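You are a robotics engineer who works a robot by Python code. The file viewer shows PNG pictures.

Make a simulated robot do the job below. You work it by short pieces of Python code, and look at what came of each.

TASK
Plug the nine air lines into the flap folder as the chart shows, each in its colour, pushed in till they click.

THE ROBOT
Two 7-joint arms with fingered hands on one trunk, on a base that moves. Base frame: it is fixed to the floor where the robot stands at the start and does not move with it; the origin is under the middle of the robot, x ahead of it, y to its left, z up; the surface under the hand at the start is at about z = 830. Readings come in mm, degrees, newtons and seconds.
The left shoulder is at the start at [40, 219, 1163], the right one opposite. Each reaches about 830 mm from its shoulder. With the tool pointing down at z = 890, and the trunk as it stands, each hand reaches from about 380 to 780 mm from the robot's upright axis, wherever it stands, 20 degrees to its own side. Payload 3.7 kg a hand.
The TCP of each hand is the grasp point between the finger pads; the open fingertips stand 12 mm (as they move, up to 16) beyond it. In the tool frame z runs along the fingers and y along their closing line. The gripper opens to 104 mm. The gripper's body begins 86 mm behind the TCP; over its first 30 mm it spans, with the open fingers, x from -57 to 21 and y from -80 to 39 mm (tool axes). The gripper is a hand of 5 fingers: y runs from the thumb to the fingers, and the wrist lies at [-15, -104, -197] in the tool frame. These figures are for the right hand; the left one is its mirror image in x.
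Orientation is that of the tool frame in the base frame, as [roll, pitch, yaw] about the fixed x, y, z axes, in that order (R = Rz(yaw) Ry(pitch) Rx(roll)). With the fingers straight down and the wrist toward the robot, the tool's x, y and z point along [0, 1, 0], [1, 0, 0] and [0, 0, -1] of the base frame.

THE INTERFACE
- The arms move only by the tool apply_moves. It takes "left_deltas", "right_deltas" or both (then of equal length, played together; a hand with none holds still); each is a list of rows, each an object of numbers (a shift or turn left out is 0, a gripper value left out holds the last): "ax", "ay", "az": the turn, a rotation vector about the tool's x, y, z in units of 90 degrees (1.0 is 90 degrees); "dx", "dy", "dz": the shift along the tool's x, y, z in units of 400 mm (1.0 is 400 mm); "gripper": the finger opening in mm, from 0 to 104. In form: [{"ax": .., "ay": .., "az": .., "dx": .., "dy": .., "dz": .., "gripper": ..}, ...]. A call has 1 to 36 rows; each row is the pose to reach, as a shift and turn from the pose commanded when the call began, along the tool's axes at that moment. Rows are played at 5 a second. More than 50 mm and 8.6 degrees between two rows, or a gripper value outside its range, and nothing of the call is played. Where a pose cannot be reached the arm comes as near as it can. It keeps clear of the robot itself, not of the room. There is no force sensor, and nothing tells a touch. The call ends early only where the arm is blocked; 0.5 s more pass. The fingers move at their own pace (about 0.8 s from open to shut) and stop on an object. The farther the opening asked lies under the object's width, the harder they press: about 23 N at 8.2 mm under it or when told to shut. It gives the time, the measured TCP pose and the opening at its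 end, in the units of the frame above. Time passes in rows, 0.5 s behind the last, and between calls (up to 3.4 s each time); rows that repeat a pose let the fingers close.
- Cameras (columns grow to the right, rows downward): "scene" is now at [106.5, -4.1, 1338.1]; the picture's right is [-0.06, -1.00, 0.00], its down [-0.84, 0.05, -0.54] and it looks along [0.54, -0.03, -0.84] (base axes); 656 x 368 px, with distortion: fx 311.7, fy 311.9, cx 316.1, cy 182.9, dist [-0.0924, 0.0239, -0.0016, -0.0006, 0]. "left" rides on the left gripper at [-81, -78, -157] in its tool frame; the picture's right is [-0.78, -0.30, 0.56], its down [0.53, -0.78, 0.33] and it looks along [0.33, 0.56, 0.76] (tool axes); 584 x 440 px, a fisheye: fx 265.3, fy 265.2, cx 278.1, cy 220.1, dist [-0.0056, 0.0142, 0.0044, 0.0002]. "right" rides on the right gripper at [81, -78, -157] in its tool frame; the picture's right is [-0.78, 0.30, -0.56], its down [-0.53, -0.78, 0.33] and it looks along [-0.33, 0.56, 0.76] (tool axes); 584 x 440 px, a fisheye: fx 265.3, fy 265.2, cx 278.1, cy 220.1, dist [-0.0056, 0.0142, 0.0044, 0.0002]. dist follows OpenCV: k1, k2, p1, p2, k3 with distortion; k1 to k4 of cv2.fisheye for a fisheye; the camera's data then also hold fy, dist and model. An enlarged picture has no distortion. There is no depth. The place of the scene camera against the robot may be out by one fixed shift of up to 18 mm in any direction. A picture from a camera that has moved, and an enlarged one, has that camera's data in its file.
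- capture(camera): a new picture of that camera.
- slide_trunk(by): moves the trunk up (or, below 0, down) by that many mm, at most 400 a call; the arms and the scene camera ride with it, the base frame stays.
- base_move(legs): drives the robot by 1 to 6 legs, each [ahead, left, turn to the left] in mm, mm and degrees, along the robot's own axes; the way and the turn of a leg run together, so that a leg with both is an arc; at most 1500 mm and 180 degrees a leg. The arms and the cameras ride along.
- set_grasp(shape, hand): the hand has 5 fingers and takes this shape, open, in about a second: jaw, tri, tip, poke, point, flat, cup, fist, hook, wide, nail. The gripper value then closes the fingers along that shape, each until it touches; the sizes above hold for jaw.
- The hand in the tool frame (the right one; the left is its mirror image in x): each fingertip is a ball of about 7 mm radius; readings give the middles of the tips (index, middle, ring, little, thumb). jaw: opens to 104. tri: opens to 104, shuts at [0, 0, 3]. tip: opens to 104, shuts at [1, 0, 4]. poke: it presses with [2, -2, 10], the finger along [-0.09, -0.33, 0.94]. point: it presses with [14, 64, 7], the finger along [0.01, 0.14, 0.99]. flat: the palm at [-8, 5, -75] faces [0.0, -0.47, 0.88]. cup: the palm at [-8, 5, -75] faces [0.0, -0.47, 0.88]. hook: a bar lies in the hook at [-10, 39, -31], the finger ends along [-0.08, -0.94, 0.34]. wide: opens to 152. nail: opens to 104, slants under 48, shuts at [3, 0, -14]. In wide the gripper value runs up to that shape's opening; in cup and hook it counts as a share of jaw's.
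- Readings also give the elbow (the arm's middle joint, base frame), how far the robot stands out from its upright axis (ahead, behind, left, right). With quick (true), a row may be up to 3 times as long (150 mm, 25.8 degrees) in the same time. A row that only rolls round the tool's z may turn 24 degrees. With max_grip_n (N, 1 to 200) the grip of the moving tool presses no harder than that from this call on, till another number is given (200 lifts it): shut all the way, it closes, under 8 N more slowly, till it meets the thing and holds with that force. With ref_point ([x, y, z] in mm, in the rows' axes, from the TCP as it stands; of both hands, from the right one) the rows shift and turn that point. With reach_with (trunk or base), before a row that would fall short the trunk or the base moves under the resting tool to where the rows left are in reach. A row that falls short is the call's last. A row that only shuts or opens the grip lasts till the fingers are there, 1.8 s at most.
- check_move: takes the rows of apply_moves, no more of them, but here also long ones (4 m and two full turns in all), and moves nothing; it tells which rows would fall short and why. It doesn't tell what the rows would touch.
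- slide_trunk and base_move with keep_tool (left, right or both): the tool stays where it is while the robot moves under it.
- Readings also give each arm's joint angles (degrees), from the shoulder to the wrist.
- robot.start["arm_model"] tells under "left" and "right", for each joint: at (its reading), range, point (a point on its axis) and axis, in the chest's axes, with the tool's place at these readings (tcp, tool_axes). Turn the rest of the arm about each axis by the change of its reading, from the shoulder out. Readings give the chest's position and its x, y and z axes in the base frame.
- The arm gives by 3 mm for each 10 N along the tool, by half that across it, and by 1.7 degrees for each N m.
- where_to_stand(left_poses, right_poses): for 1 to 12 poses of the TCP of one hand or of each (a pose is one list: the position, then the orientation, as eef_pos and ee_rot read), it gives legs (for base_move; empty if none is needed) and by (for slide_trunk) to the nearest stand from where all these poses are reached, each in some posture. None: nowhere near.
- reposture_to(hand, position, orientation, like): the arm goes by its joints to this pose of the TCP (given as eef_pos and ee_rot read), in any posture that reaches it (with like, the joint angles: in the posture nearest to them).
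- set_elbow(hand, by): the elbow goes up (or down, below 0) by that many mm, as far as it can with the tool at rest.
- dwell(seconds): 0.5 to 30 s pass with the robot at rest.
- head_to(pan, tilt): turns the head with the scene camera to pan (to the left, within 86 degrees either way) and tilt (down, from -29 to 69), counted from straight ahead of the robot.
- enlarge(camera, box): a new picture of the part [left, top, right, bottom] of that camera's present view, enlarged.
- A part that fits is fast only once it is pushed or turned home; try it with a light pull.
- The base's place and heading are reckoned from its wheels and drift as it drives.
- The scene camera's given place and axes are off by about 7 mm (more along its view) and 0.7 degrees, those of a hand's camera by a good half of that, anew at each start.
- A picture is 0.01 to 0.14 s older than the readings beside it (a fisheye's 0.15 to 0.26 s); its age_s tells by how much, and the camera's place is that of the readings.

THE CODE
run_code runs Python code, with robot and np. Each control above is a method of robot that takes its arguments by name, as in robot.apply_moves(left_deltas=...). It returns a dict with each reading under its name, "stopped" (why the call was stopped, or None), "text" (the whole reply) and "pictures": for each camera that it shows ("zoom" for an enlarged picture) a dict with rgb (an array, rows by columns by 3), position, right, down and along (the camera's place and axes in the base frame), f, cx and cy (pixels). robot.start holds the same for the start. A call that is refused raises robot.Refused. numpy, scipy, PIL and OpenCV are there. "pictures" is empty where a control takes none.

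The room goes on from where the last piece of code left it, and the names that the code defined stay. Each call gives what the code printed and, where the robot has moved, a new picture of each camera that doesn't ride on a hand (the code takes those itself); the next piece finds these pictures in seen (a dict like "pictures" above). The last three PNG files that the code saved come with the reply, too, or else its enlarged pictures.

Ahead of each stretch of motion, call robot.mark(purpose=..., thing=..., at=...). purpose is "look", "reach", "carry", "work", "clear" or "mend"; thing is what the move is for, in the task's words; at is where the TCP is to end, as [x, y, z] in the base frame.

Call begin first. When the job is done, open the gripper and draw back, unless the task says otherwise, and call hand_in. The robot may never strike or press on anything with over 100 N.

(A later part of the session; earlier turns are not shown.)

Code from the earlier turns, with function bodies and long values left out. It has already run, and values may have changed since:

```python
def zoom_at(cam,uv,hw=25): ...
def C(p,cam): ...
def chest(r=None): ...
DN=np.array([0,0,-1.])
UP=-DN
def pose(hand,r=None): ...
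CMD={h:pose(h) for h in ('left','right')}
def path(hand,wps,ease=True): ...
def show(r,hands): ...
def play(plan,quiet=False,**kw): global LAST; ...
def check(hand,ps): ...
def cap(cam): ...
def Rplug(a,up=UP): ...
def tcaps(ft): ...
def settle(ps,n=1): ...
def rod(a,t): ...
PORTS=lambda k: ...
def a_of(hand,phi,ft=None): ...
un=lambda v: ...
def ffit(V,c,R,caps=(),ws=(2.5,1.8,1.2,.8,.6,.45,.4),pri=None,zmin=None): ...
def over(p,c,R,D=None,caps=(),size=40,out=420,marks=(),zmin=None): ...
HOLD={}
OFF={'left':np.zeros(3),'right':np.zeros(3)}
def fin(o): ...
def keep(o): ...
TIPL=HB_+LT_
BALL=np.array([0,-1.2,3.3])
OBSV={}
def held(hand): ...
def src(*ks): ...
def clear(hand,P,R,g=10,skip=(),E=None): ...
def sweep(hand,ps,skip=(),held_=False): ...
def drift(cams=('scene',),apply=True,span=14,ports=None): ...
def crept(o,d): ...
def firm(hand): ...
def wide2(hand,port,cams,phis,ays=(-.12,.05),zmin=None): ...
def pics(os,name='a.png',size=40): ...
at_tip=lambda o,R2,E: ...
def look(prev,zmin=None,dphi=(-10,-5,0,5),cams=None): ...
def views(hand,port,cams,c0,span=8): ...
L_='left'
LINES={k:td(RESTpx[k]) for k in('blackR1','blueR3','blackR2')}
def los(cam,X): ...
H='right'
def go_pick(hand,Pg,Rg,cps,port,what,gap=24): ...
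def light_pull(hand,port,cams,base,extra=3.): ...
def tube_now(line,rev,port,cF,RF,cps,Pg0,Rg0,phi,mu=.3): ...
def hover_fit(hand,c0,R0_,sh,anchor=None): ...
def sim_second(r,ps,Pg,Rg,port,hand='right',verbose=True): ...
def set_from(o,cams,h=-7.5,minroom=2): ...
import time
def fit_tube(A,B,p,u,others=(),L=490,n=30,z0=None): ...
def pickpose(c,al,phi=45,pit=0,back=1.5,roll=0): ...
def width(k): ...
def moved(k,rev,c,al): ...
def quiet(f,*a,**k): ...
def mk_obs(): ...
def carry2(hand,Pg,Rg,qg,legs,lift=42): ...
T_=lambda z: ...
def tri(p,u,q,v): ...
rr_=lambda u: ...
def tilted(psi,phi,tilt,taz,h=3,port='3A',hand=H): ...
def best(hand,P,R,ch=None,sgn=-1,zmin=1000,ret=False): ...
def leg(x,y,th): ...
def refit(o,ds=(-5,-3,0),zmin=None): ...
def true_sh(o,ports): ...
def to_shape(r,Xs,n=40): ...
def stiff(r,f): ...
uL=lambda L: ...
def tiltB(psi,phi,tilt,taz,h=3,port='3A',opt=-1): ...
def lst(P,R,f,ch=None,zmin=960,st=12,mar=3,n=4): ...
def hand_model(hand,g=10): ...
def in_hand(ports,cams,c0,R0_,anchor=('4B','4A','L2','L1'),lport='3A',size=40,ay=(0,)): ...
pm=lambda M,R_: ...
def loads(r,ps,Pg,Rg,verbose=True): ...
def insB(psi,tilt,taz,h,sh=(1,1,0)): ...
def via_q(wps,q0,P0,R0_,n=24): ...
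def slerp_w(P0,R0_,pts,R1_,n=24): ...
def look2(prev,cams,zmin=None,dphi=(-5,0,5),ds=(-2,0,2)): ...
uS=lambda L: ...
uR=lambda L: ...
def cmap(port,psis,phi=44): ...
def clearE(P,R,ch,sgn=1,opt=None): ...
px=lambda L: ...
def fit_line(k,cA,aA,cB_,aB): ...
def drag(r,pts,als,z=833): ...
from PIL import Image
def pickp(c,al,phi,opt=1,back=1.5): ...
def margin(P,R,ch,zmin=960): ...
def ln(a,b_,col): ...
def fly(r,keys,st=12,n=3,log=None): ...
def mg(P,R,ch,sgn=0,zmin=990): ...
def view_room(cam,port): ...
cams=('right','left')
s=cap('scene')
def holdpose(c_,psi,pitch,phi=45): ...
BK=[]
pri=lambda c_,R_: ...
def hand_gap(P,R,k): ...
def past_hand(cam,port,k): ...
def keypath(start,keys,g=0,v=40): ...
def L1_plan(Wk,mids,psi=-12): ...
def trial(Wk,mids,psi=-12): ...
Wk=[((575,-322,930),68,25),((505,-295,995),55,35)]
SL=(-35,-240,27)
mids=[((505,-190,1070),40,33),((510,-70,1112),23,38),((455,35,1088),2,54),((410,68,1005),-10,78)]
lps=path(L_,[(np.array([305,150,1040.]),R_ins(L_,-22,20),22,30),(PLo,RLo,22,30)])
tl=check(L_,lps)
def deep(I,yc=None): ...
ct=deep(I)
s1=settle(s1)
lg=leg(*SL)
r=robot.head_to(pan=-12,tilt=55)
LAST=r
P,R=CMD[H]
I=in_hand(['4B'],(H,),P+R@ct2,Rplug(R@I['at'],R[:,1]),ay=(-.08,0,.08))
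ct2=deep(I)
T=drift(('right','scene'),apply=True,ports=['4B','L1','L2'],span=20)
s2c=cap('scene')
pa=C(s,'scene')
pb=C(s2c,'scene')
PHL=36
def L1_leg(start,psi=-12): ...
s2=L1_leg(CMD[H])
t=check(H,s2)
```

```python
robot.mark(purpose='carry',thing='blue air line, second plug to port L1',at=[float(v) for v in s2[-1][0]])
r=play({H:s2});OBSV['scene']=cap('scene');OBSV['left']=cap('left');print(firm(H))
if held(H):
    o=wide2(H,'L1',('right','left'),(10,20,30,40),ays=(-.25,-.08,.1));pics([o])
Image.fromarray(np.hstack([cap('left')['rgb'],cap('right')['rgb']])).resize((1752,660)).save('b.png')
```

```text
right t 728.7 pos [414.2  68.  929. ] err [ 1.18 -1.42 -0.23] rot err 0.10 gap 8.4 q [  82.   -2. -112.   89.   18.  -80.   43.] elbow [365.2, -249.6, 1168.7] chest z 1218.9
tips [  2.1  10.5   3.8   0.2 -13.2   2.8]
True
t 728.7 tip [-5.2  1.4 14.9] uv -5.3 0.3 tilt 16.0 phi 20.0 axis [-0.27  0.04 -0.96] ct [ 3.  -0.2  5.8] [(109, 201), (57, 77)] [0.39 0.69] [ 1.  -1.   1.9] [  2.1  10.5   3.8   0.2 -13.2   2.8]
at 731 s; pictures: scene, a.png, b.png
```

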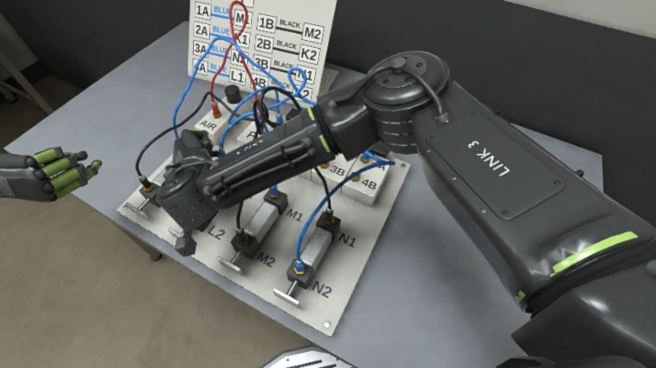

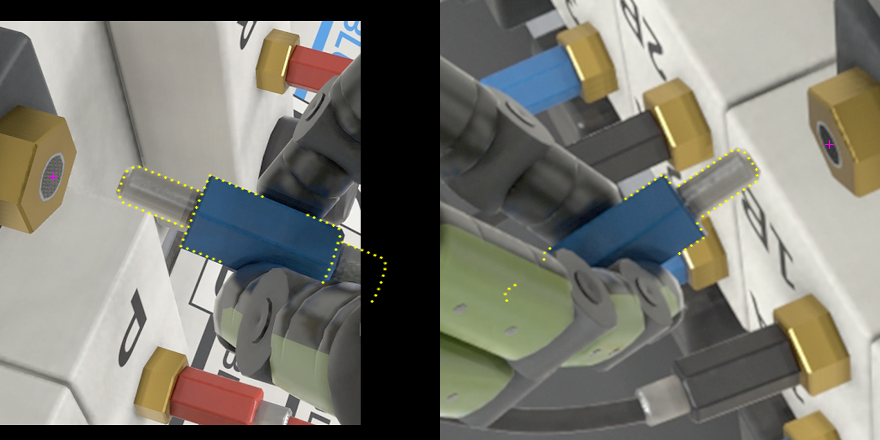

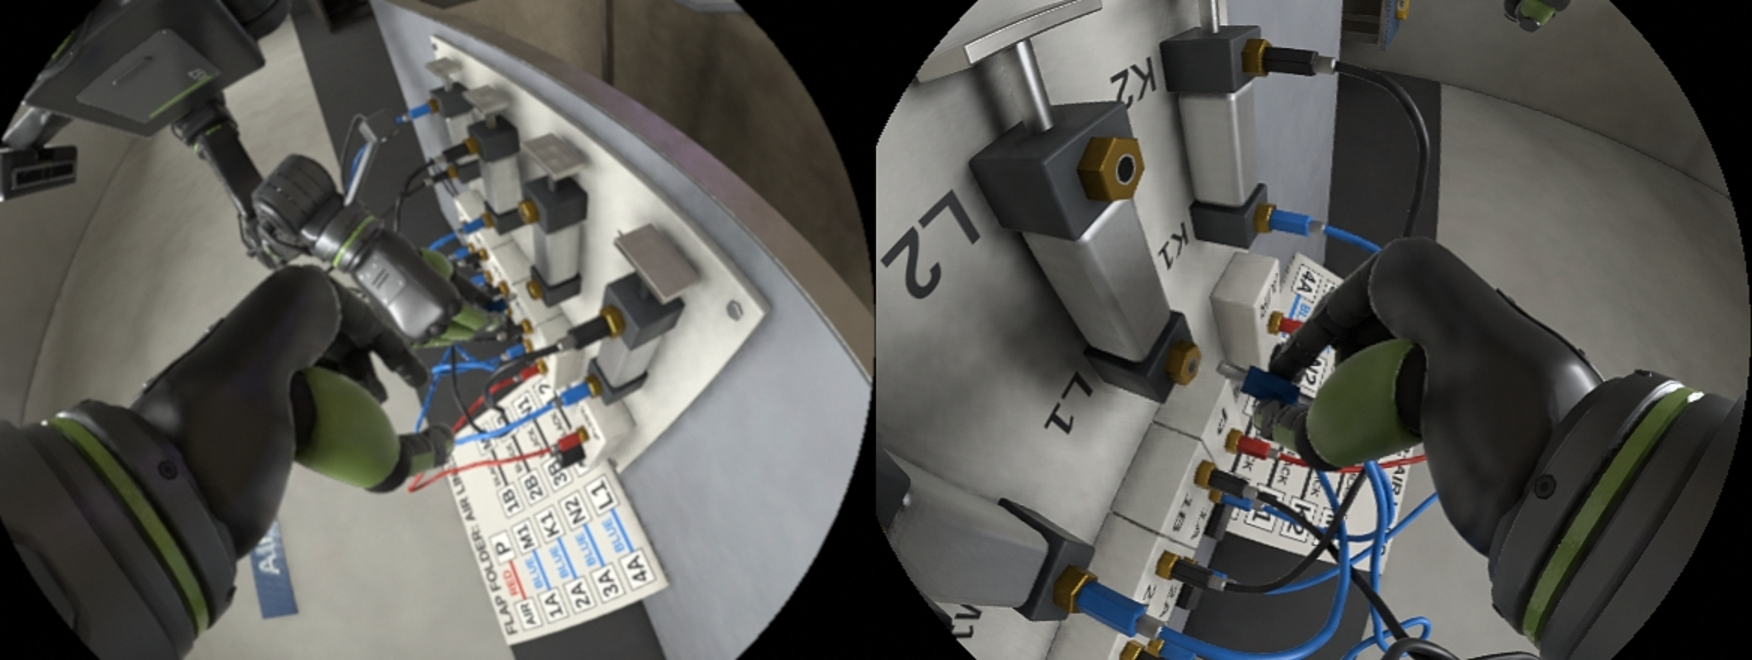

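```python
o=refit(o,ds=(-2,0,2));pics([o]);keep(o)
E=np.array(LAST['right_elbow'])
for dp in (0,5,8,12,16):
    R2=o['R']@rod(np.array([0,1.,0]),np.radians(dp));Pn=PORTS('L1')+[0,0,13+2]-R2@o['ct']
    print(dp,'hand pitch %.0f'%np.degrees(np.arcsin(-R2[2,2])),'tilt %.0f'%np.degrees(np.arccos(-(R2@o['at'])[2])),np.round(clear(H,Pn,R2,8)),np.round(clear(H,Pn,R2,8,E=E-[0,0,40])),int(mg(Pn,R2,chest(),-1)[0]))
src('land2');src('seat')
```

```text
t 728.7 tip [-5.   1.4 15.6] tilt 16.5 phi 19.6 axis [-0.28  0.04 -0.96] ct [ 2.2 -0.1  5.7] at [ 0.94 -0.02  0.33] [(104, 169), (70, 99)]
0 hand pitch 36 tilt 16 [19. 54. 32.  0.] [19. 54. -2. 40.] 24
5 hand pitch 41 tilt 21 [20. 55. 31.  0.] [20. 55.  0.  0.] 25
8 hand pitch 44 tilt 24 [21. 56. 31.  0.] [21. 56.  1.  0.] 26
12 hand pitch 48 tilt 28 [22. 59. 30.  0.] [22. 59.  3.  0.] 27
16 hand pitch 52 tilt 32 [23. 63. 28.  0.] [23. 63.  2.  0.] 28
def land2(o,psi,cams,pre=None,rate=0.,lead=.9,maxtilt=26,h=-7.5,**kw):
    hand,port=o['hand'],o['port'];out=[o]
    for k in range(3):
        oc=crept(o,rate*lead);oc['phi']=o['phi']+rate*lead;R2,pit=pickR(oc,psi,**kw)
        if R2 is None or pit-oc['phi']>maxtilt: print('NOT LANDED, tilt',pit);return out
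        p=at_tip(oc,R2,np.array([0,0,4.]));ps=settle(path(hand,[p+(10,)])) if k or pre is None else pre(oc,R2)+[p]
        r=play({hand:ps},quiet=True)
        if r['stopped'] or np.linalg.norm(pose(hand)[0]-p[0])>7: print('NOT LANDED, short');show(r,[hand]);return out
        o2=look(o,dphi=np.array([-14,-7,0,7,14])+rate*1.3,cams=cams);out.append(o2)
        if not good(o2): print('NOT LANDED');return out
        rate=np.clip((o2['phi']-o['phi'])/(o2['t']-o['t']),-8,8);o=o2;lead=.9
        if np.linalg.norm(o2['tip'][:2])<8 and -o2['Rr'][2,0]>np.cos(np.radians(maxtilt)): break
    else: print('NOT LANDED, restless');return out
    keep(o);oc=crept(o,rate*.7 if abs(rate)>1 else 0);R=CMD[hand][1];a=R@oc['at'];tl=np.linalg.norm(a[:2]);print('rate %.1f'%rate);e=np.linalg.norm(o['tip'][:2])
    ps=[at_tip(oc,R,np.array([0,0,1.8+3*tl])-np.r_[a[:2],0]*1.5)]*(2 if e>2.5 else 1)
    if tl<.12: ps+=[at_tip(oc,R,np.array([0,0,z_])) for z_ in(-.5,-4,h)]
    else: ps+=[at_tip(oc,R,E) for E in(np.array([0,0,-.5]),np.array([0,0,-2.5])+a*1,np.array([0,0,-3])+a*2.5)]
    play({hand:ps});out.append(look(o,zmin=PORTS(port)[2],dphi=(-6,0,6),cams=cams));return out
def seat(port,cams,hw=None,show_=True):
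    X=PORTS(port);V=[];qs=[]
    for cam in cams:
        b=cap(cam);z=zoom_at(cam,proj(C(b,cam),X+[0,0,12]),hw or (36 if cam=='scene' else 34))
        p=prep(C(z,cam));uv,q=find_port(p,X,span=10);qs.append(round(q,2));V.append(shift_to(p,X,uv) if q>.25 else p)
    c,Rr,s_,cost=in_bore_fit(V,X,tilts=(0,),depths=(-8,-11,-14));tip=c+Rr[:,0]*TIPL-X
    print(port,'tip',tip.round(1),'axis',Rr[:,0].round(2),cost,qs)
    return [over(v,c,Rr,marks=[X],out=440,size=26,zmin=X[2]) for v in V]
at 731 s; pictures: a.png
```

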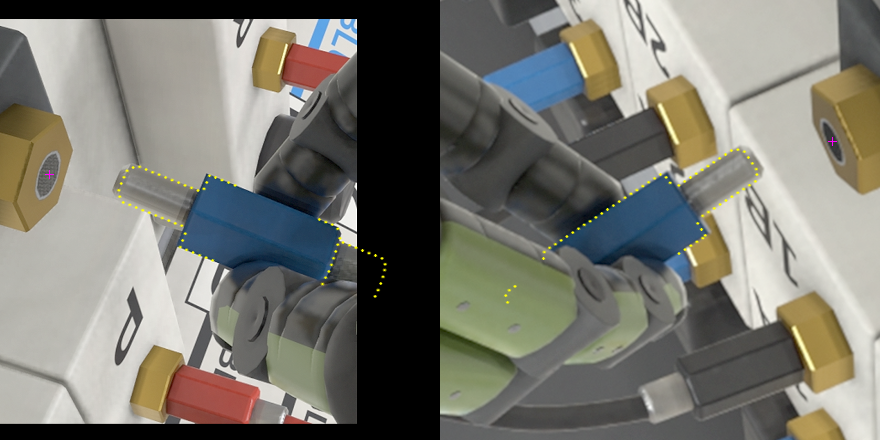

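```python
o=wide2(H,'L1',cams,(15,20,25),ays=(-.08,0,.08));keep(o)
R2=o['R']@rod(np.array([0,1.,0]),np.radians(-7));Pn=PORTS('L1')+[0,0,15]-R2@o['ct'];print(np.round(clear(H,Pn,R2,8)),np.round(clear(H,Pn,R2,8,E=E-[0,0,25])))
p=at_tip(crept(o,-2),R2,np.array([0,0,4.]));ps=settle(path(H,[p+(6,)]));t=check(H,ps);print(len(ps),t)
if 'every row' in t:
    robot.mark(purpose='carry',thing='blue air line plug into the mouth of port L1',at=[float(v) for v in p[0]-[0,0,8]])
    r=play({H:ps});o2=look(o,dphi=np.array([-8,-4,0,4]),cams=cams);pics([o2])
```

```text
t 728.7 tip [-9.1  4.5 16.8] uv -9.9 2.6 tilt 20.2 phi 16.9 axis [-0.29  0.18 -0.94] ct [ 3.8 -1.4  2.4] [(135, 212), (39, 97)] [0.4  0.69] [ 1.  -1.1  1.8] [  2.1  10.5   3.8   0.2 -13.2   2.8]
[17. 44. 28.  0.] [17. 44.  4.  0.]
4 every row is in reach
right 
right t 736.5 pos [421.5  64.5 916.4] err [ 1.99 -0.96 -0.63] rot err 0.30 gap 9.4 q [  77.   -3. -112.   86.    9.  -84.   40.] elbow [356.9, -246.2, 1138.3] chest z 1219.4
t 736.5 tip [-5.8 -0.1  6.2] tilt 25.2 phi 3.9 axis [-0.41  0.13 -0.9 ] ct [ 4.4 -0.6  1.7] [(152, 196), (14, 99)] [0.39 0.7 ] [ 1.  -1.3  2.8] [  2.   11.4   4.4   1.1 -12.4   3.4]
at 737 s; pictures: scene, a.png
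```

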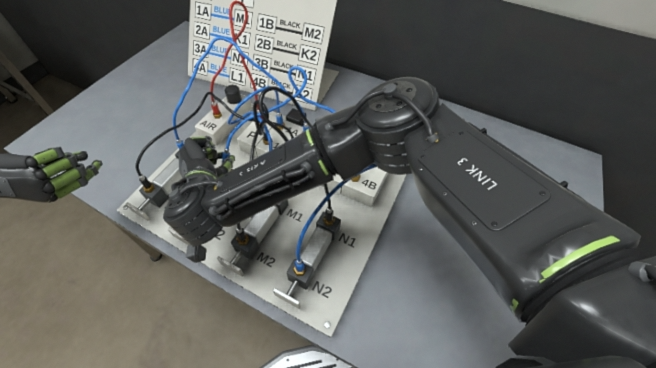

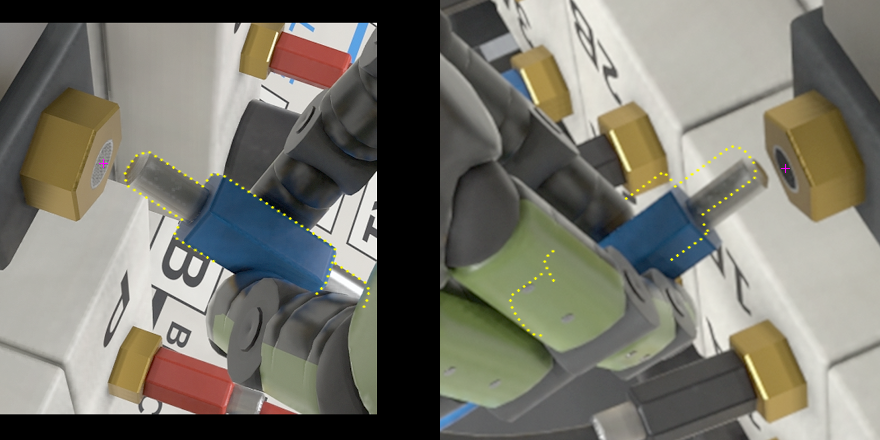

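```python
def qfit(o,c0,R0_,dphis=(0,),rays=(0,),zmin=None,fine=(0,20,40)):
    R=o['R'];d=un(c0-o['V'][0]['position']);m=c0-R0_[:,0]*2.5;res=[]
    for dp in dphis:
        Q=rod(R[:,1],np.radians(-dp))
        for s_ in rays: res.append(ffit(o['V'],m+Q@(c0-m)+d*s_,Q@R0_,o['caps'],ws=(2.2,1.4,.8),zmin=zmin))
    res.sort(key=lambda x:-x[2]);c,Rr=res[0][:2]
    c,Rr,s_,cost=max([ffit(o['V'],c,Rr@rod(np.array([1.,0,0]),np.radians(ro)),o['caps'],ws=(1,.6,.45,.4),zmin=zmin) for ro in fine],key=lambda x:x[2])
    o=dict(o);o.update(c=c,Rr=Rr,cost=cost,c1=c,R1=Rr,zmin=zmin);fin(o);print('tip',o['tip'].round(1),'tilt %.1f phi %.1f'%(np.degrees(np.arccos(-Rr[2,0])),o['phi']),'axis',Rr[:,0].round(2),'ct',o['ct'].round(1),cost,np.round(o['q'],2),o['sh'].round(1),o['ft'][[0,4]].ravel());return o
t0=time.time();o2b=qfit(o2,o2['c'],o2['Rr'],dphis=(-4,0,4),rays=(2,4,6));print(time.time()-t0)
ob=qfit(o,o['c'],o['Rr'],dphis=(-4,0,4),rays=(2,4,6));pics([ob,o2b])
for dp in (0,-4,-8,-11):
    R2=o2['R']@rod(np.array([0,1.,0]),np.radians(dp));Pn=PORTS('L1')+[0,0,15]-R2@o2b['ct']
    print(dp,'hand pitch %.0f'%np.degrees(np.arcsin(-R2[2,2])),np.round(clear(H,Pn,R2,8)),np.round(clear(H,Pn,R2,8,E=np.array(LAST['right_elbow'])-[0,0,15-dp*2])),int(mg(Pn,R2,chest(),-1)[0]))
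```

```text
tip [-2.6  0.6  5.9] tilt 26.9 phi 2.2 axis [-0.44  0.12 -0.89] ct [3.1 1.3 5.3] [(118, 179), (47, 91)] [0.39 0.7 ] [ 1.  -1.3  2.8] [  2.   11.4   4.4   1.1 -12.4   3.4]
0.18384766578674316
tip [-8.3  4.6 16.7] tilt 22.1 phi 14.5 axis [-0.34  0.17 -0.93] ct [ 3.  -0.5  4.1] [(116, 192), (22, 90)] [0.4  0.69] [ 1.  -1.1  1.8] [  2.1  10.5   3.8   0.2 -13.2   2.8]
0 hand pitch 29 [17. 44. 29.  0.] [17. 44. -5. 60.] 22
-4 hand pitch 25 [11. 39. 28.  0.] [ 11.  39. -13.  85.] 21
-8 hand pitch 21 [ 2. 33. 28.  0.] [  2.  33. -20. 125.] 20
-11 hand pitch 18 [-2. 30. 28.  0.] [ -2.  30. -25. 155.] 20
at 737 s; pictures: a.png
```

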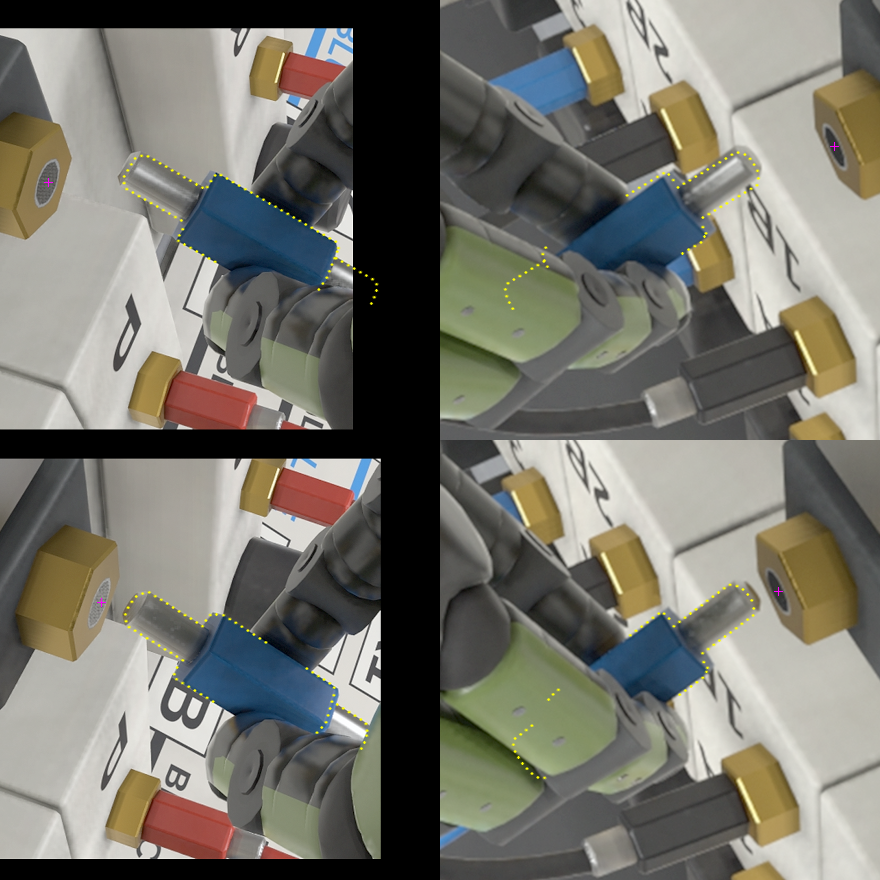

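```python
def qfit(o,c0,R0_,dphis=(0,),rays=(0,),sides=(0,),als=(0,),zmin=None,fine=(0,20,40),top=2):
    R=o['R'];d=un(c0-o['V'][0]['position']);m=c0-R0_[:,0]*2.5;res=[];n=un(np.cross(R0_[:,0],R[:,1]))
    for dp in dphis:
      for sd in sides:
        Q=rod(R[:,1],np.radians(-dp))@rod(n,np.radians(sd))
        for s_ in rays:
          for e in als: res.append(ffit(o['V'],m+Q@(c0-m+R0_[:,0]*e)+d*s_,Q@R0_,o['caps'],ws=(2.,1.2,.7),zmin=zmin))
    res.sort(key=lambda x:-x[2])
    c,Rr,s_,cost=max([ffit(o['V'],c,Rr@rod(np.array([1.,0,0]),np.radians(ro)),o['caps'],ws=(1,.6,.45,.4),zmin=zmin) for c,Rr,_,_ in res[:top] for ro in fine],key=lambda x:x[2])
    o=dict(o);o.update(c=c,Rr=Rr,cost=cost,c1=c,R1=Rr,zmin=zmin);fin(o);print('tip',o['tip'].round(1),'tilt %.1f phi %.1f'%(np.degrees(np.arccos(-Rr[2,0])),o['phi']),'axis',Rr[:,0].round(2),'ct',o['ct'].round(1),cost,np.round(o['q'],2),o['sh'].round(1),o['ft'][[0,4]].ravel());return o
t0=time.time();o2c=qfit(o2,o2b['c'],o2b['Rr'],dphis=(-5,0,5),rays=(-1,1.5,4),sides=(-6,0,6),als=(0,1.5),top=4);print(time.time()-t0)
oc=qfit(o,ob['c'],ob['Rr'],dphis=(-5,0,5),rays=(-1,1.5,4),sides=(-6,0,6),als=(0,1.5),top=4)
Image.fromarray(np.vstack([np.hstack([over(v,x['c'],x['Rr'],caps=x['caps'],out=620,size=30,marks=[x['X']]) for v in x['V']]) for x in (oc,o2c)])).save('a.png')
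```

```text
tip [-1.4  1.1  5. ] tilt 22.0 phi 7.3 axis [-0.34  0.15 -0.93] ct [3.7 0.7 4.3] [(149, 196), (28, 95)] [0.39 0.7 ] [ 1.  -1.3  2.8] [  2.   11.4   4.4   1.1 -12.4   3.4]
0.9577524662017822
tip [-9.7  4.6 16. ] tilt 21.8 phi 14.9 axis [-0.33  0.17 -0.93] ct [ 4.5 -1.   3.2] [(123, 197), (45, 95)] [0.4  0.69] [ 1.  -1.1  1.8] [  2.1  10.5   3.8   0.2 -13.2   2.8]
at 737 s; pictures: a.png
```

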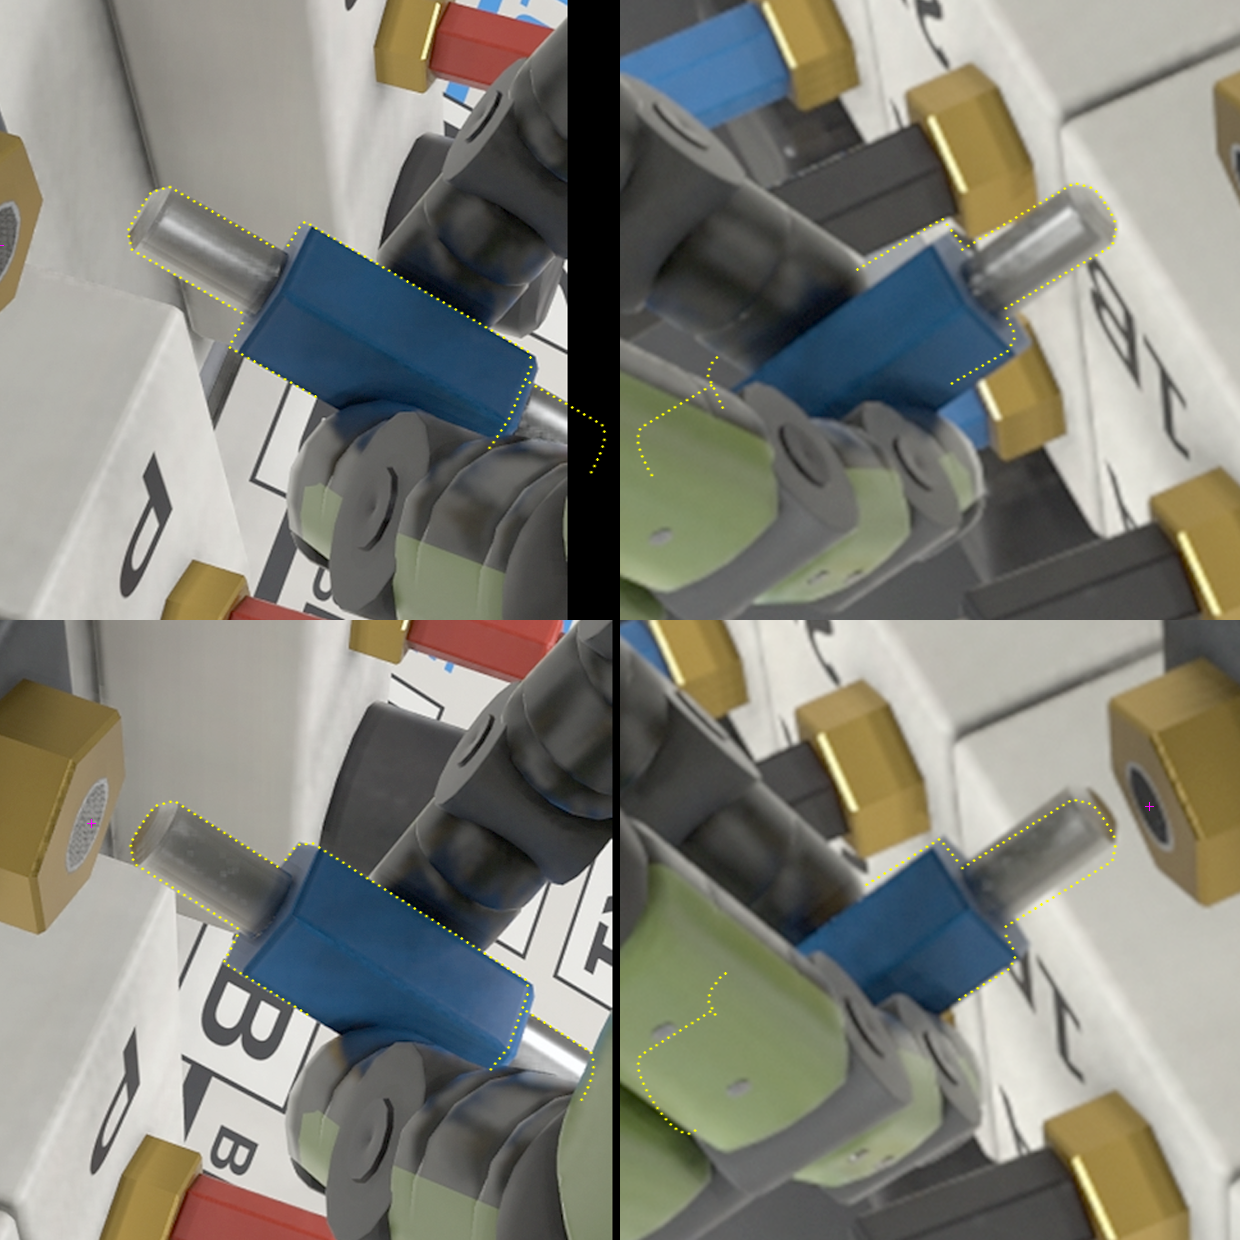

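```python
def masked(o,c,a):
    o=dict(o);T=c-a*15;d=un(o['V'][1]['position']-T);o['caps']=list(o['caps'][:len(tcaps(o['ft']))])+[(T+d*32+a*1,T+d*32-a*14,11.5)];return o
for oo,st in ((o2,o2b),(o,ob)):
    t0=time.time();x=qfit(masked(oo,st['c'],st['Rr'][:,0]),st['c'],st['Rr'],dphis=(-10,-5,0,5),rays=(-2,1.5),sides=(-5,3),als=(0,1.5),top=3);print(time.time()-t0)
    if oo is o2: o2c=x
    else: oc=x
Image.fromarray(np.vstack([np.hstack([over(v,x['c'],x['Rr'],caps=x['caps'],out=620,size=30,marks=[x['X']]) for v in x['V']]) for x in (oc,o2c)])).save('a.png')
```

```text
tip [-2.8  0.7  5.5] tilt 26.7 phi 2.4 axis [-0.43  0.12 -0.89] ct [3.6 1.2 5.2] [(128, 181), (46, 68)] [0.39 0.7 ] [ 1.  -1.3  2.8] [  2.   11.4   4.4   1.1 -12.4   3.4]
0.7157704830169678
tip [-15.6   3.   18.2] tilt 27.4 phi 8.8 axis [-0.44  0.14 -0.89] ct [ 5.2 -2.4  0.4] [(152, 201), (20, 74)] [0.4  0.69] [ 1.  -1.1  1.8] [  2.1  10.5   3.8   0.2 -13.2   2.8]
0.7250356674194336
at 737 s; pictures: a.png
```

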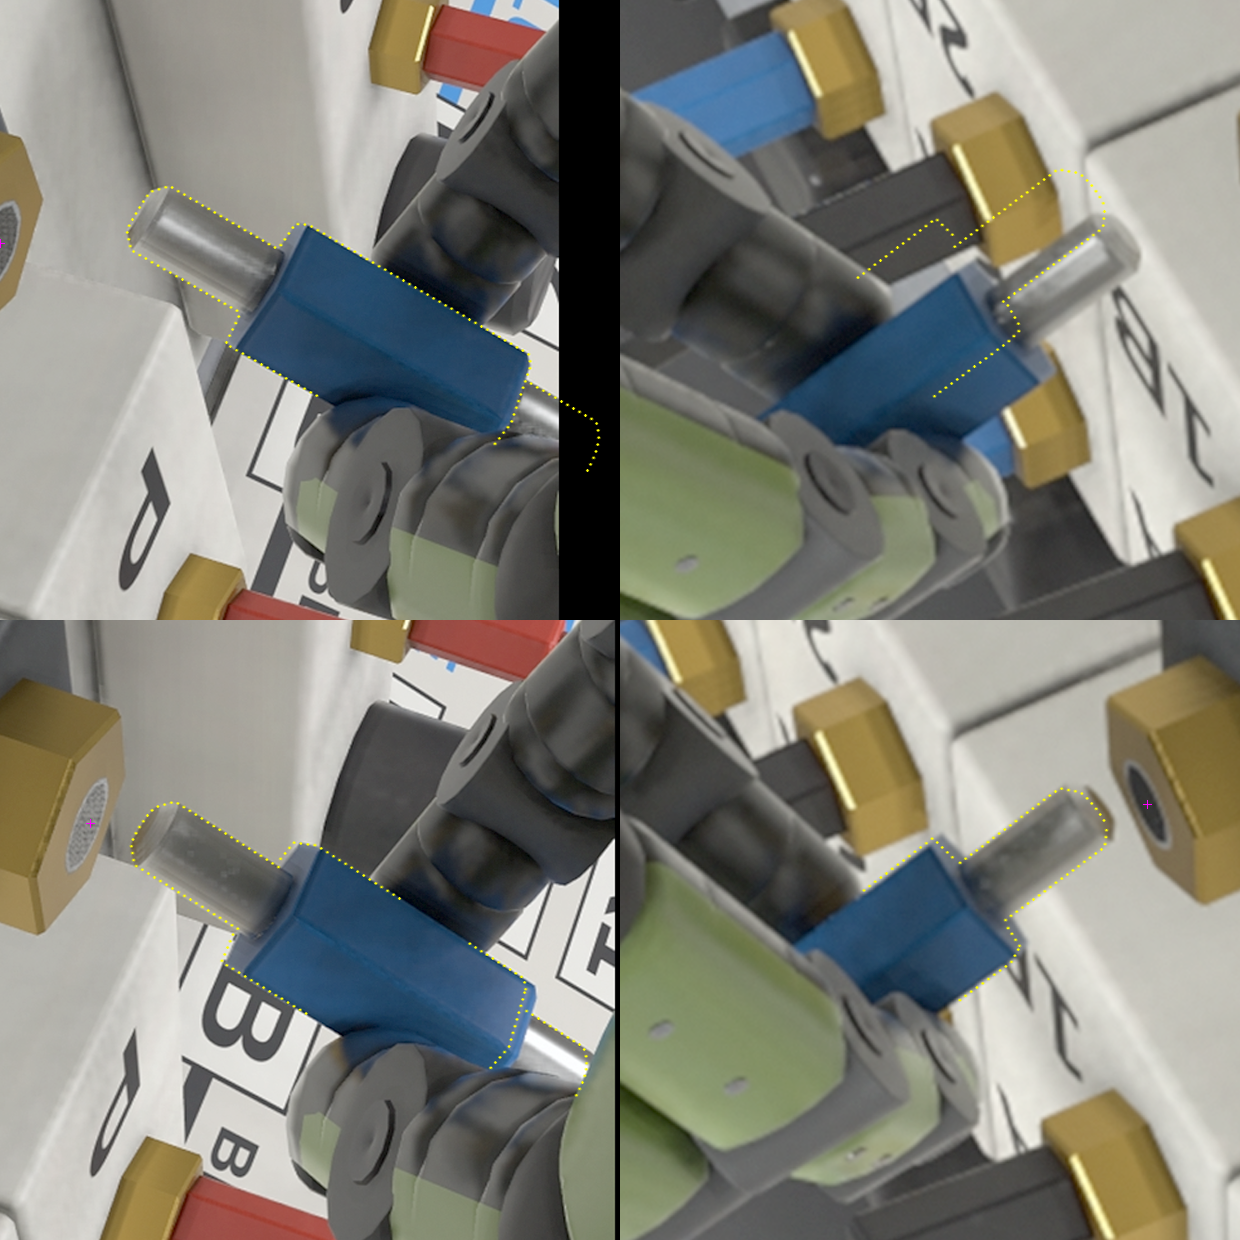

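```python
def cross2(o1,d1,o2_,d2):
    s=np.linalg.lstsq(np.array([d1,-d2]).T,o2_-o1,rcond=None)[0];X1,X2=o1+s[0]*d1,o2_+s[1]*d2;return (X1+X2)/2,np.linalg.norm(X1-X2)
def split_fit(o,c0,R0_,dphis=(-10,-5,0,5),zmin=None,als=(0,)):
    R=o['R'];o=masked(o,c0,R0_[:,0]);Vr,Vl=o['V'][:2];m=c0-R0_[:,0]*2.5
    def bestof(v,starts,pri):
        res=sorted([ffit([v],c,Rr,o['caps'],ws=(2.,1.2,.7),zmin=zmin,pri=pri) for c,Rr in starts],key=lambda x:-x[2])
        return max([ffit([v],c,Rr@rod(np.array([1.,0,0]),np.radians(ro)),o['caps'],ws=(1,.6,.4),zmin=zmin,pri=pri) for c,Rr,_,_ in res[:2] for ro in(0,20,40)],key=lambda x:x[2])
    d=un(c0-Vr['position']);Qs=[rod(R[:,1],np.radians(-dp)) for dp in dphis]
    A=bestof(Vr,[(m+Q@(c0-m+R0_[:,0]*e),Q@R0_) for Q in Qs for e in als],lambda c_,R_:np.array([(c_-c0)@d/2]));c1,R1=A[:2]
    nrm=un(np.cross(d,R1[:,0]));dl=un(c1-Vl['position'])
    B=bestof(Vl,[(c1+d*s_,rod(nrm,np.radians(k))@R1) for s_ in(-4,-2,0,2,4) for k in(-6,0,6)],lambda c_,R_:np.array([(c_-c1)@dl/2]));c2_,R2_=B[:2]
    tip,e1=cross2(Vr['position'],un(c1+R1[:,0]*TIPL-Vr['position']),Vl['position'],un(c2_+R2_[:,0]*TIPL-Vl['position']))
    a=un(np.cross(np.cross(c1-Vr['position'],R1[:,0]),np.cross(c2_-Vl['position'],R2_[:,0])));a*=np.sign(a@R1[:,0]);w=np.cross(R1[:,0],a);Rr=rod(un(w),np.arcsin(np.linalg.norm(w)))@R1
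    o.update(c=tip-a*TIPL,Rr=Rr,cost=A[3]+B[3],zmin=zmin,views=[A,B]);o.update(c1=o['c'],R1=Rr);fin(o)
    print('tip',o['tip'].round(1),'miss %.1f tilt %.1f phi %.1f'%(e1,np.degrees(np.arccos(-a[2])),o['phi']),'axis',a.round(2),'ct',o['ct'].round(1),o['cost'],np.round(o['q'],2),o['sh'].round(1),o['ft'][[0,4]].ravel());return o
def pics2(os_,name='a.png',out=520):
    Image.fromarray(np.vstack([np.hstack([over(v,f_[0],f_[1],caps=x['caps'],out=out,size=30,marks=[x['X']],zmin=x['zmin']) for v,f_ in zip(x['V'],x['views'])]) for x in os_])).save(name)
t0=time.time();o2c=split_fit(o2,o2b['c'],o2b['Rr']);print(time.time()-t0);oc=split_fit(o,ob['c'],ob['Rr']);pics2([oc,o2c])
```

```text
tip [-2.7  0.5  5.8] miss 1.2 tilt 27.0 phi 2.0 axis [-0.44  0.12 -0.89] ct [3.3 1.2 5.4] [(144, 194), (64, 78)] [0.39 0.7 ] [ 1.  -1.3  2.8] [  2.   11.4   4.4   1.1 -12.4   3.4]
0.25272417068481445
tip [-9.6  4.4 16.7] miss 0.3 tilt 26.7 phi 9.5 axis [-0.42  0.15 -0.89] ct [3.2 0.  5.4] [(122, 195), (63, 86)] [0.4  0.69] [ 1.  -1.1  1.8] [  2.1  10.5   3.8   0.2 -13.2   2.8]
at 737 s; pictures: a.png
```

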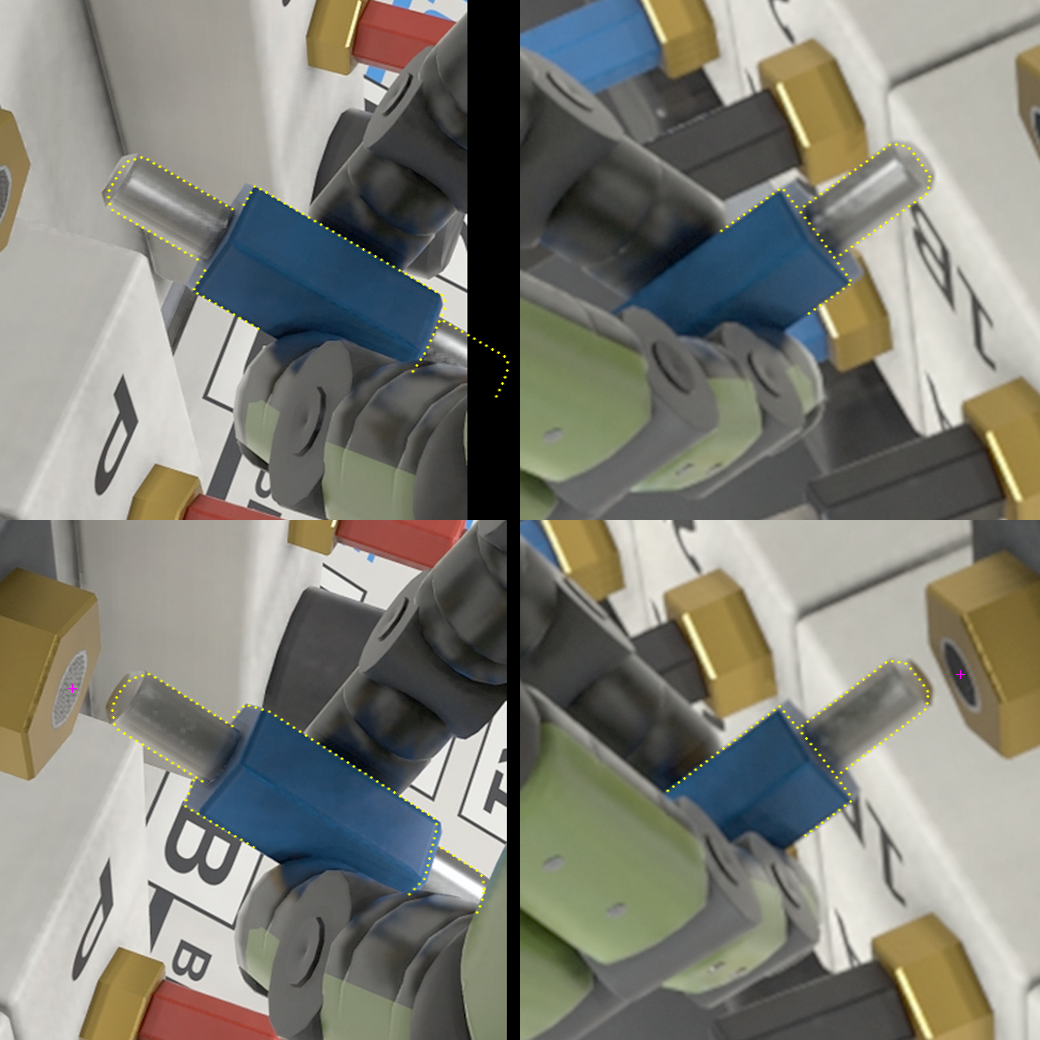

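```python
def relook(prev,dphis=(-8,-4,0,4),zmin=None,als=(0,)):
    P,R=CMD[H];o=views(H,prev['port'],cams,P+OFF[H]+R@prev['ct']);return split_fit(o,o['P']+R@prev['ct'],R@prev['R'].T@prev['Rr'],dphis=dphis,zmin=zmin,als=als)
o3=relook(o2c);a=o3['Rr'][:,0];R=o3['R'];outs=[o3]
if np.linalg.norm(o3['tip'][:2])<9 and -a[2]>.83 and all(x>.55*y for x,y in o3['cost']):
    keep(o3);f=un(-a*[1,1,0]);E0=f*.9+[0,0,1.8]
    ps=[at_tip(o3,R,E0+[0,0,1.5]),at_tip(o3,R,E0+[0,0,1.]),at_tip(o3,R,E0),at_tip(o3,R,E0-[0,0,1.6]+a*.5),at_tip(o3,R,E0-[0,0,2.2]+a*2.8)]
    r=play({H:ps});o4=relook(o3,zmin=PORTS('L1')[2],als=(0,-2));outs.append(o4)
pics2(outs)
```

```text
tip [-5.4  2.3  6.8] miss 0.0 tilt 34.1 phi -4.9 axis [-0.53  0.19 -0.83] ct [3.2 1.5 5. ] [(137, 189), (69, 77)] [0.41 0.69] [ 0.9 -1.8  1.7] [  2.   11.4   4.4   1.1 -12.4   3.4]
at 740 s; pictures: a.png
```

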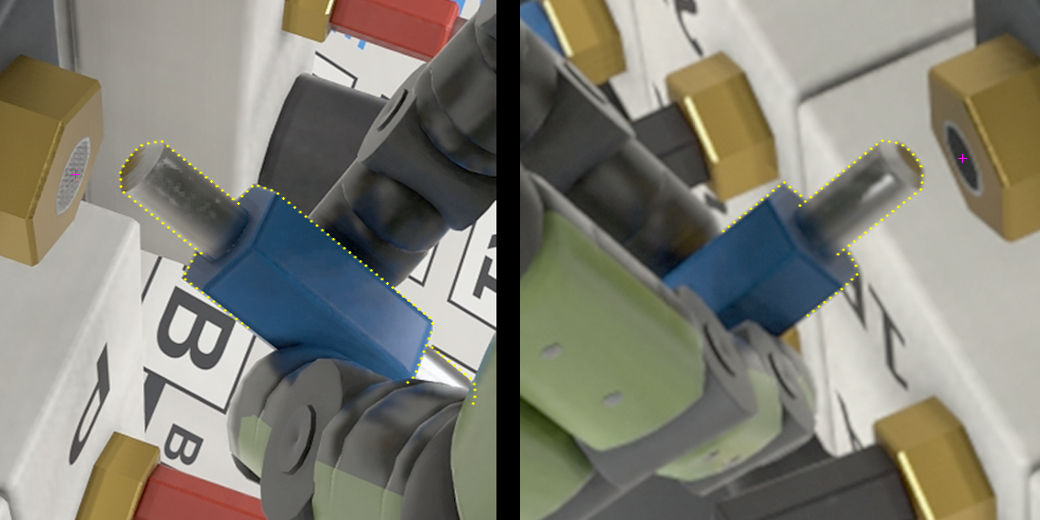

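```python
o3=relook(o3,dphis=(-12,-8,-4,0));a=o3['Rr'][:,0];R=o3['R'];outs=[o3]
if np.linalg.norm(o3['tip'][:2])<16 and -a[2]>.6 and all(x>.45*y for x,y in o3['cost']):
    keep(o3);f=un(-a*[1,1,0]);E0=f*.9+[0,0,2.4]
    ps=[at_tip(o3,R,E0+[0,0,2.]),at_tip(o3,R,E0+[0,0,1.]),at_tip(o3,R,E0-[0,0,.8]),at_tip(o3,R,E0-[0,0,3.]+a*.8),at_tip(o3,R,E0-[0,0,3.6]+a*3.8)]
    r=play({H:ps});o4=relook(o3,zmin=PORTS('L1')[2],als=(0,-2));outs.append(o4)
pics2(outs)
```

```text
tip [-5.9  0.8  6.4] miss 0.2 tilt 34.1 phi -5.1 axis [-0.54  0.14 -0.83] ct [3.5 1.3 5.1] [(147, 190), (64, 69)] [0.4  0.69] [ 0.9 -1.8  1.7] [  2.   11.4   4.4   1.1 -12.4   3.4]
right t 742.2 pos [425.   63.2 907.9] err [ 0.83 -1.79  1.63] rot err 0.30 gap 9.0 q [  74.   -2. -110.   85.    6.  -83.   37.] elbow [355.7, -255.7, 1122.6] chest z 1218.5
tip [-0.7  0.1 -1.2] miss 1.0 tilt 33.8 phi -4.8 axis [-0.54  0.11 -0.83] ct [2.  1.2 4.8] [(118, 172), (54, 60)] [0.3  0.54] [ 1.  -1.1  3.5] [  2.   11.4   4.4  -1.6 -11.8   2.1]
at 742 s; pictures: scene, a.png
```

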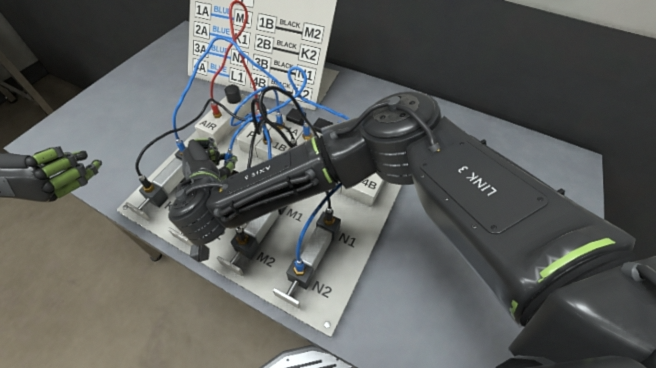

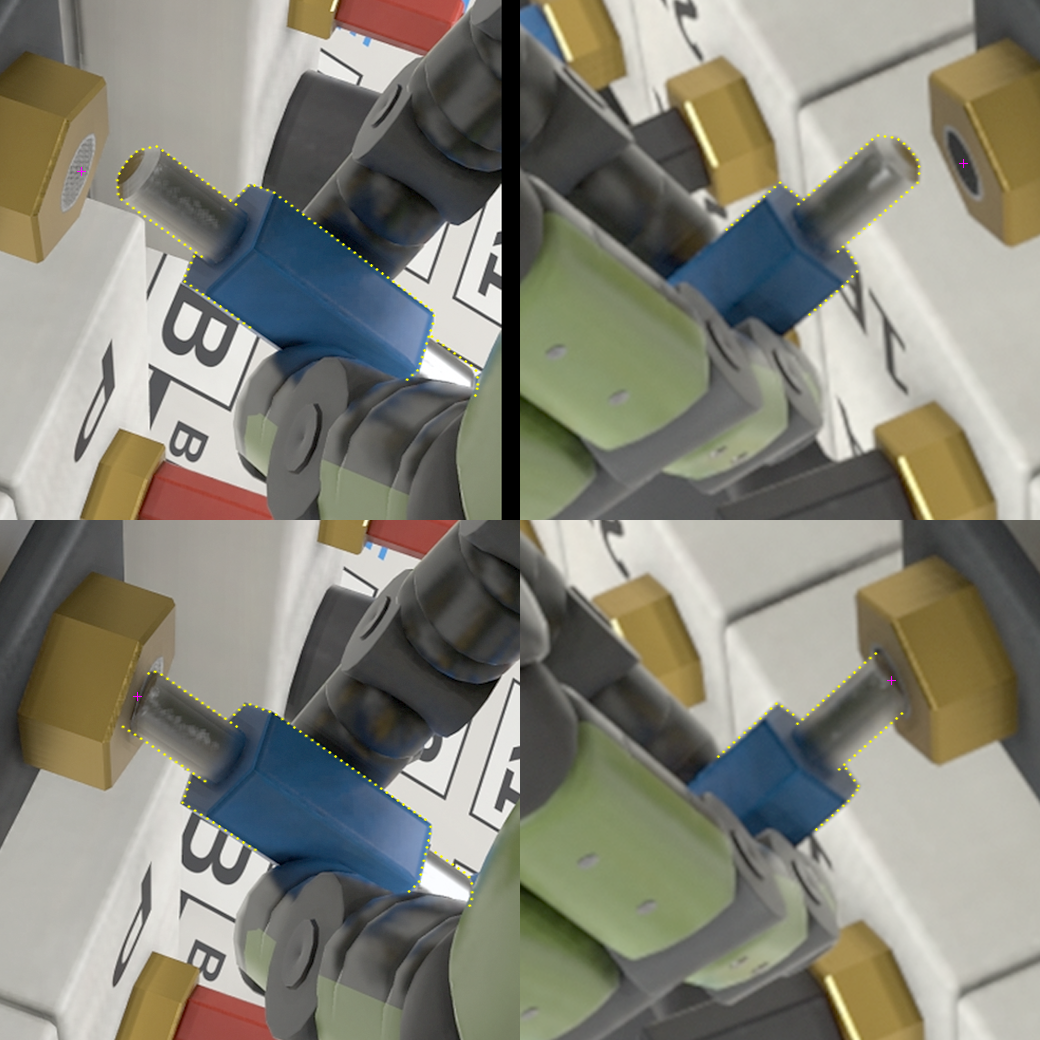

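```python
P,R=CMD[H];a0=o3['Rr'][:,0];t0_=np.degrees(np.arccos(-a0[2]));f=un(-a0*[1,1,0]);X=PORTS('L1')
mt=o3['ct']-o3['at']*2.;sh3=o3['sh']
def m_at(t,pre=2.8):
    a_=-(f*np.sin(np.radians(t))+UP*np.cos(np.radians(t)));return X-f*.7*t/34-[0,0,np.interp(t,[0,10,20,34],[4.5,3.2,2.,1.2])]-a_*(29-pre)
e0=P+sh3+R@mt-m_at(t0_);print(e0.round(1));ps=[]
for k,t in enumerate(np.linspace(t0_,0,8)[1:]): ps.append((m_at(t)+e0*(1-(k+1)/7)-R@mt-sh3,R,0))
print(check(H,ps));print(np.round(clear(H,ps[-1][0]-[0,0,12],R,8)))
robot.mark(purpose='work',thing='blue air line plug, stood upright in the mouth of port L1',at=[float(v) for v in ps[-1][0]])
r=play({H:ps})
P,R=CMD[H];o=views(H,'L1',cams,X+[0,0,20]);o5=split_fit(o,X+[0,0,23.],Rplug(DN,R[:,1]),dphis=(-16,-8,0,6),zmin=X[2],als=(-2,0,2));pics2([o5])
```

```text
[ 0.9 -0.3 -0.9]
every row is in reach
right 
[10. 39. 27.  0.]
right t 747.7 pos [410.3  67.7 907.6] err [ 0.6  -1.13 -0.8 ] rot err 0.30 gap 7.9 q [  68.   -2. -103.   85.    0.  -85.   31.] elbow [348.6, -263.7, 1093.7] chest z 1216.8
tip [-16.8   0.9  -1.1] miss 0.3 tilt 31.2 phi -2.0 axis [-0.52  0.04 -0.86] ct [ 3.  -0.3  3.4] [(44, 131), (52, 62)] [0.31 0.56] [ 0.7 -1.   2.4] [  2.1   8.9   4.1  -0.3 -11.2   2.7]
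at 748 s; pictures: scene, a.png
```

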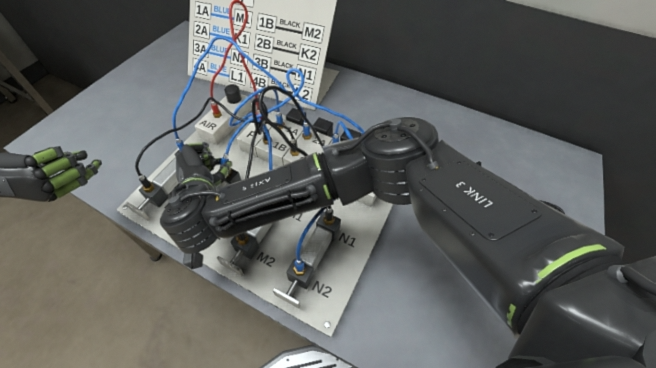

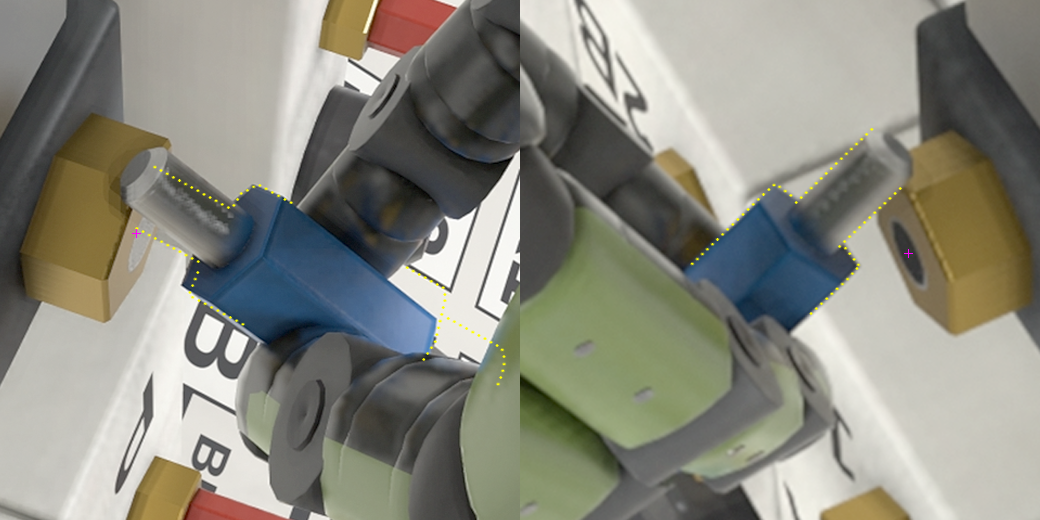

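```python
R=o['R'];m=o['P']+R@o['ft'][[0,4]].mean(0)
cands=[]
for ph in (-8,-16,-24):
    a_=R@a_of(H,ph);cands.append(split_fit(o,m+a_*2+R@np.array([0,.8,1.]),Rplug(a_,R[:,1]),dphis=(-4,0,4),als=(-2,0,2)))
o5=max(cands,key=lambda x:sum(a for a,b in x['cost']));pics2([o5],out=620)
ft=o5['ft'];at=o5['at'];n_=un(np.cross(at,[0,1,0]));n_*=np.sign(n_[2]);y_=np.cross(n_,at)
for i in (0,4): v=ft[i]-o5['ct'];print(i,round(v@at,1),round(v@n_,1),round(v@y_,1))
Rt=R.T@o5['Rr'];print('roll',np.degrees(np.arctan2(Rt[:,1]@n_,Rt[:,1]@y_))%60)
Image.fromarray(seen['scene']['rgb'][60:330,140:480]).resize((1360,1080),Image.LANCZOS).save('b.png')
```

```text
tip [-18.1   2.7   0.3] miss 0.7 tilt 37.9 phi -8.9 axis [-0.6   0.14 -0.79] ct [ 2.8 -1.1  4.5] [(125, 169), (64, 77)] [0.31 0.56] [ 0.7 -1.   2.4] [  2.1   8.9   4.1  -0.3 -11.2   2.7]
tip [-18.1   2.7   0.4] miss 0.7 tilt 38.2 phi -9.2 axis [-0.6   0.15 -0.79] ct [ 2.8 -1.2  4.6] [(125, 168), (64, 79)] [0.31 0.56] [ 0.7 -1.   2.4] [  2.1   8.9   4.1  -0.3 -11.2   2.7]
tip [-19.4   5.8   4.4] miss 1.4 tilt 44.7 phi -15.4 axis [-0.66  0.24 -0.71] ct [ 1.  -0.6  3.8] [(42, 153), (50, 71)] [0.31 0.56] [ 0.7 -1.   2.4] [  2.1   8.9   4.1  -0.3 -11.2   2.7]
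0 -0.5 -0.5 10.0
4 -3.0 -2.2 -10.0
roll 6.2216595398963435
at 748 s; pictures: a.png, b.png
```

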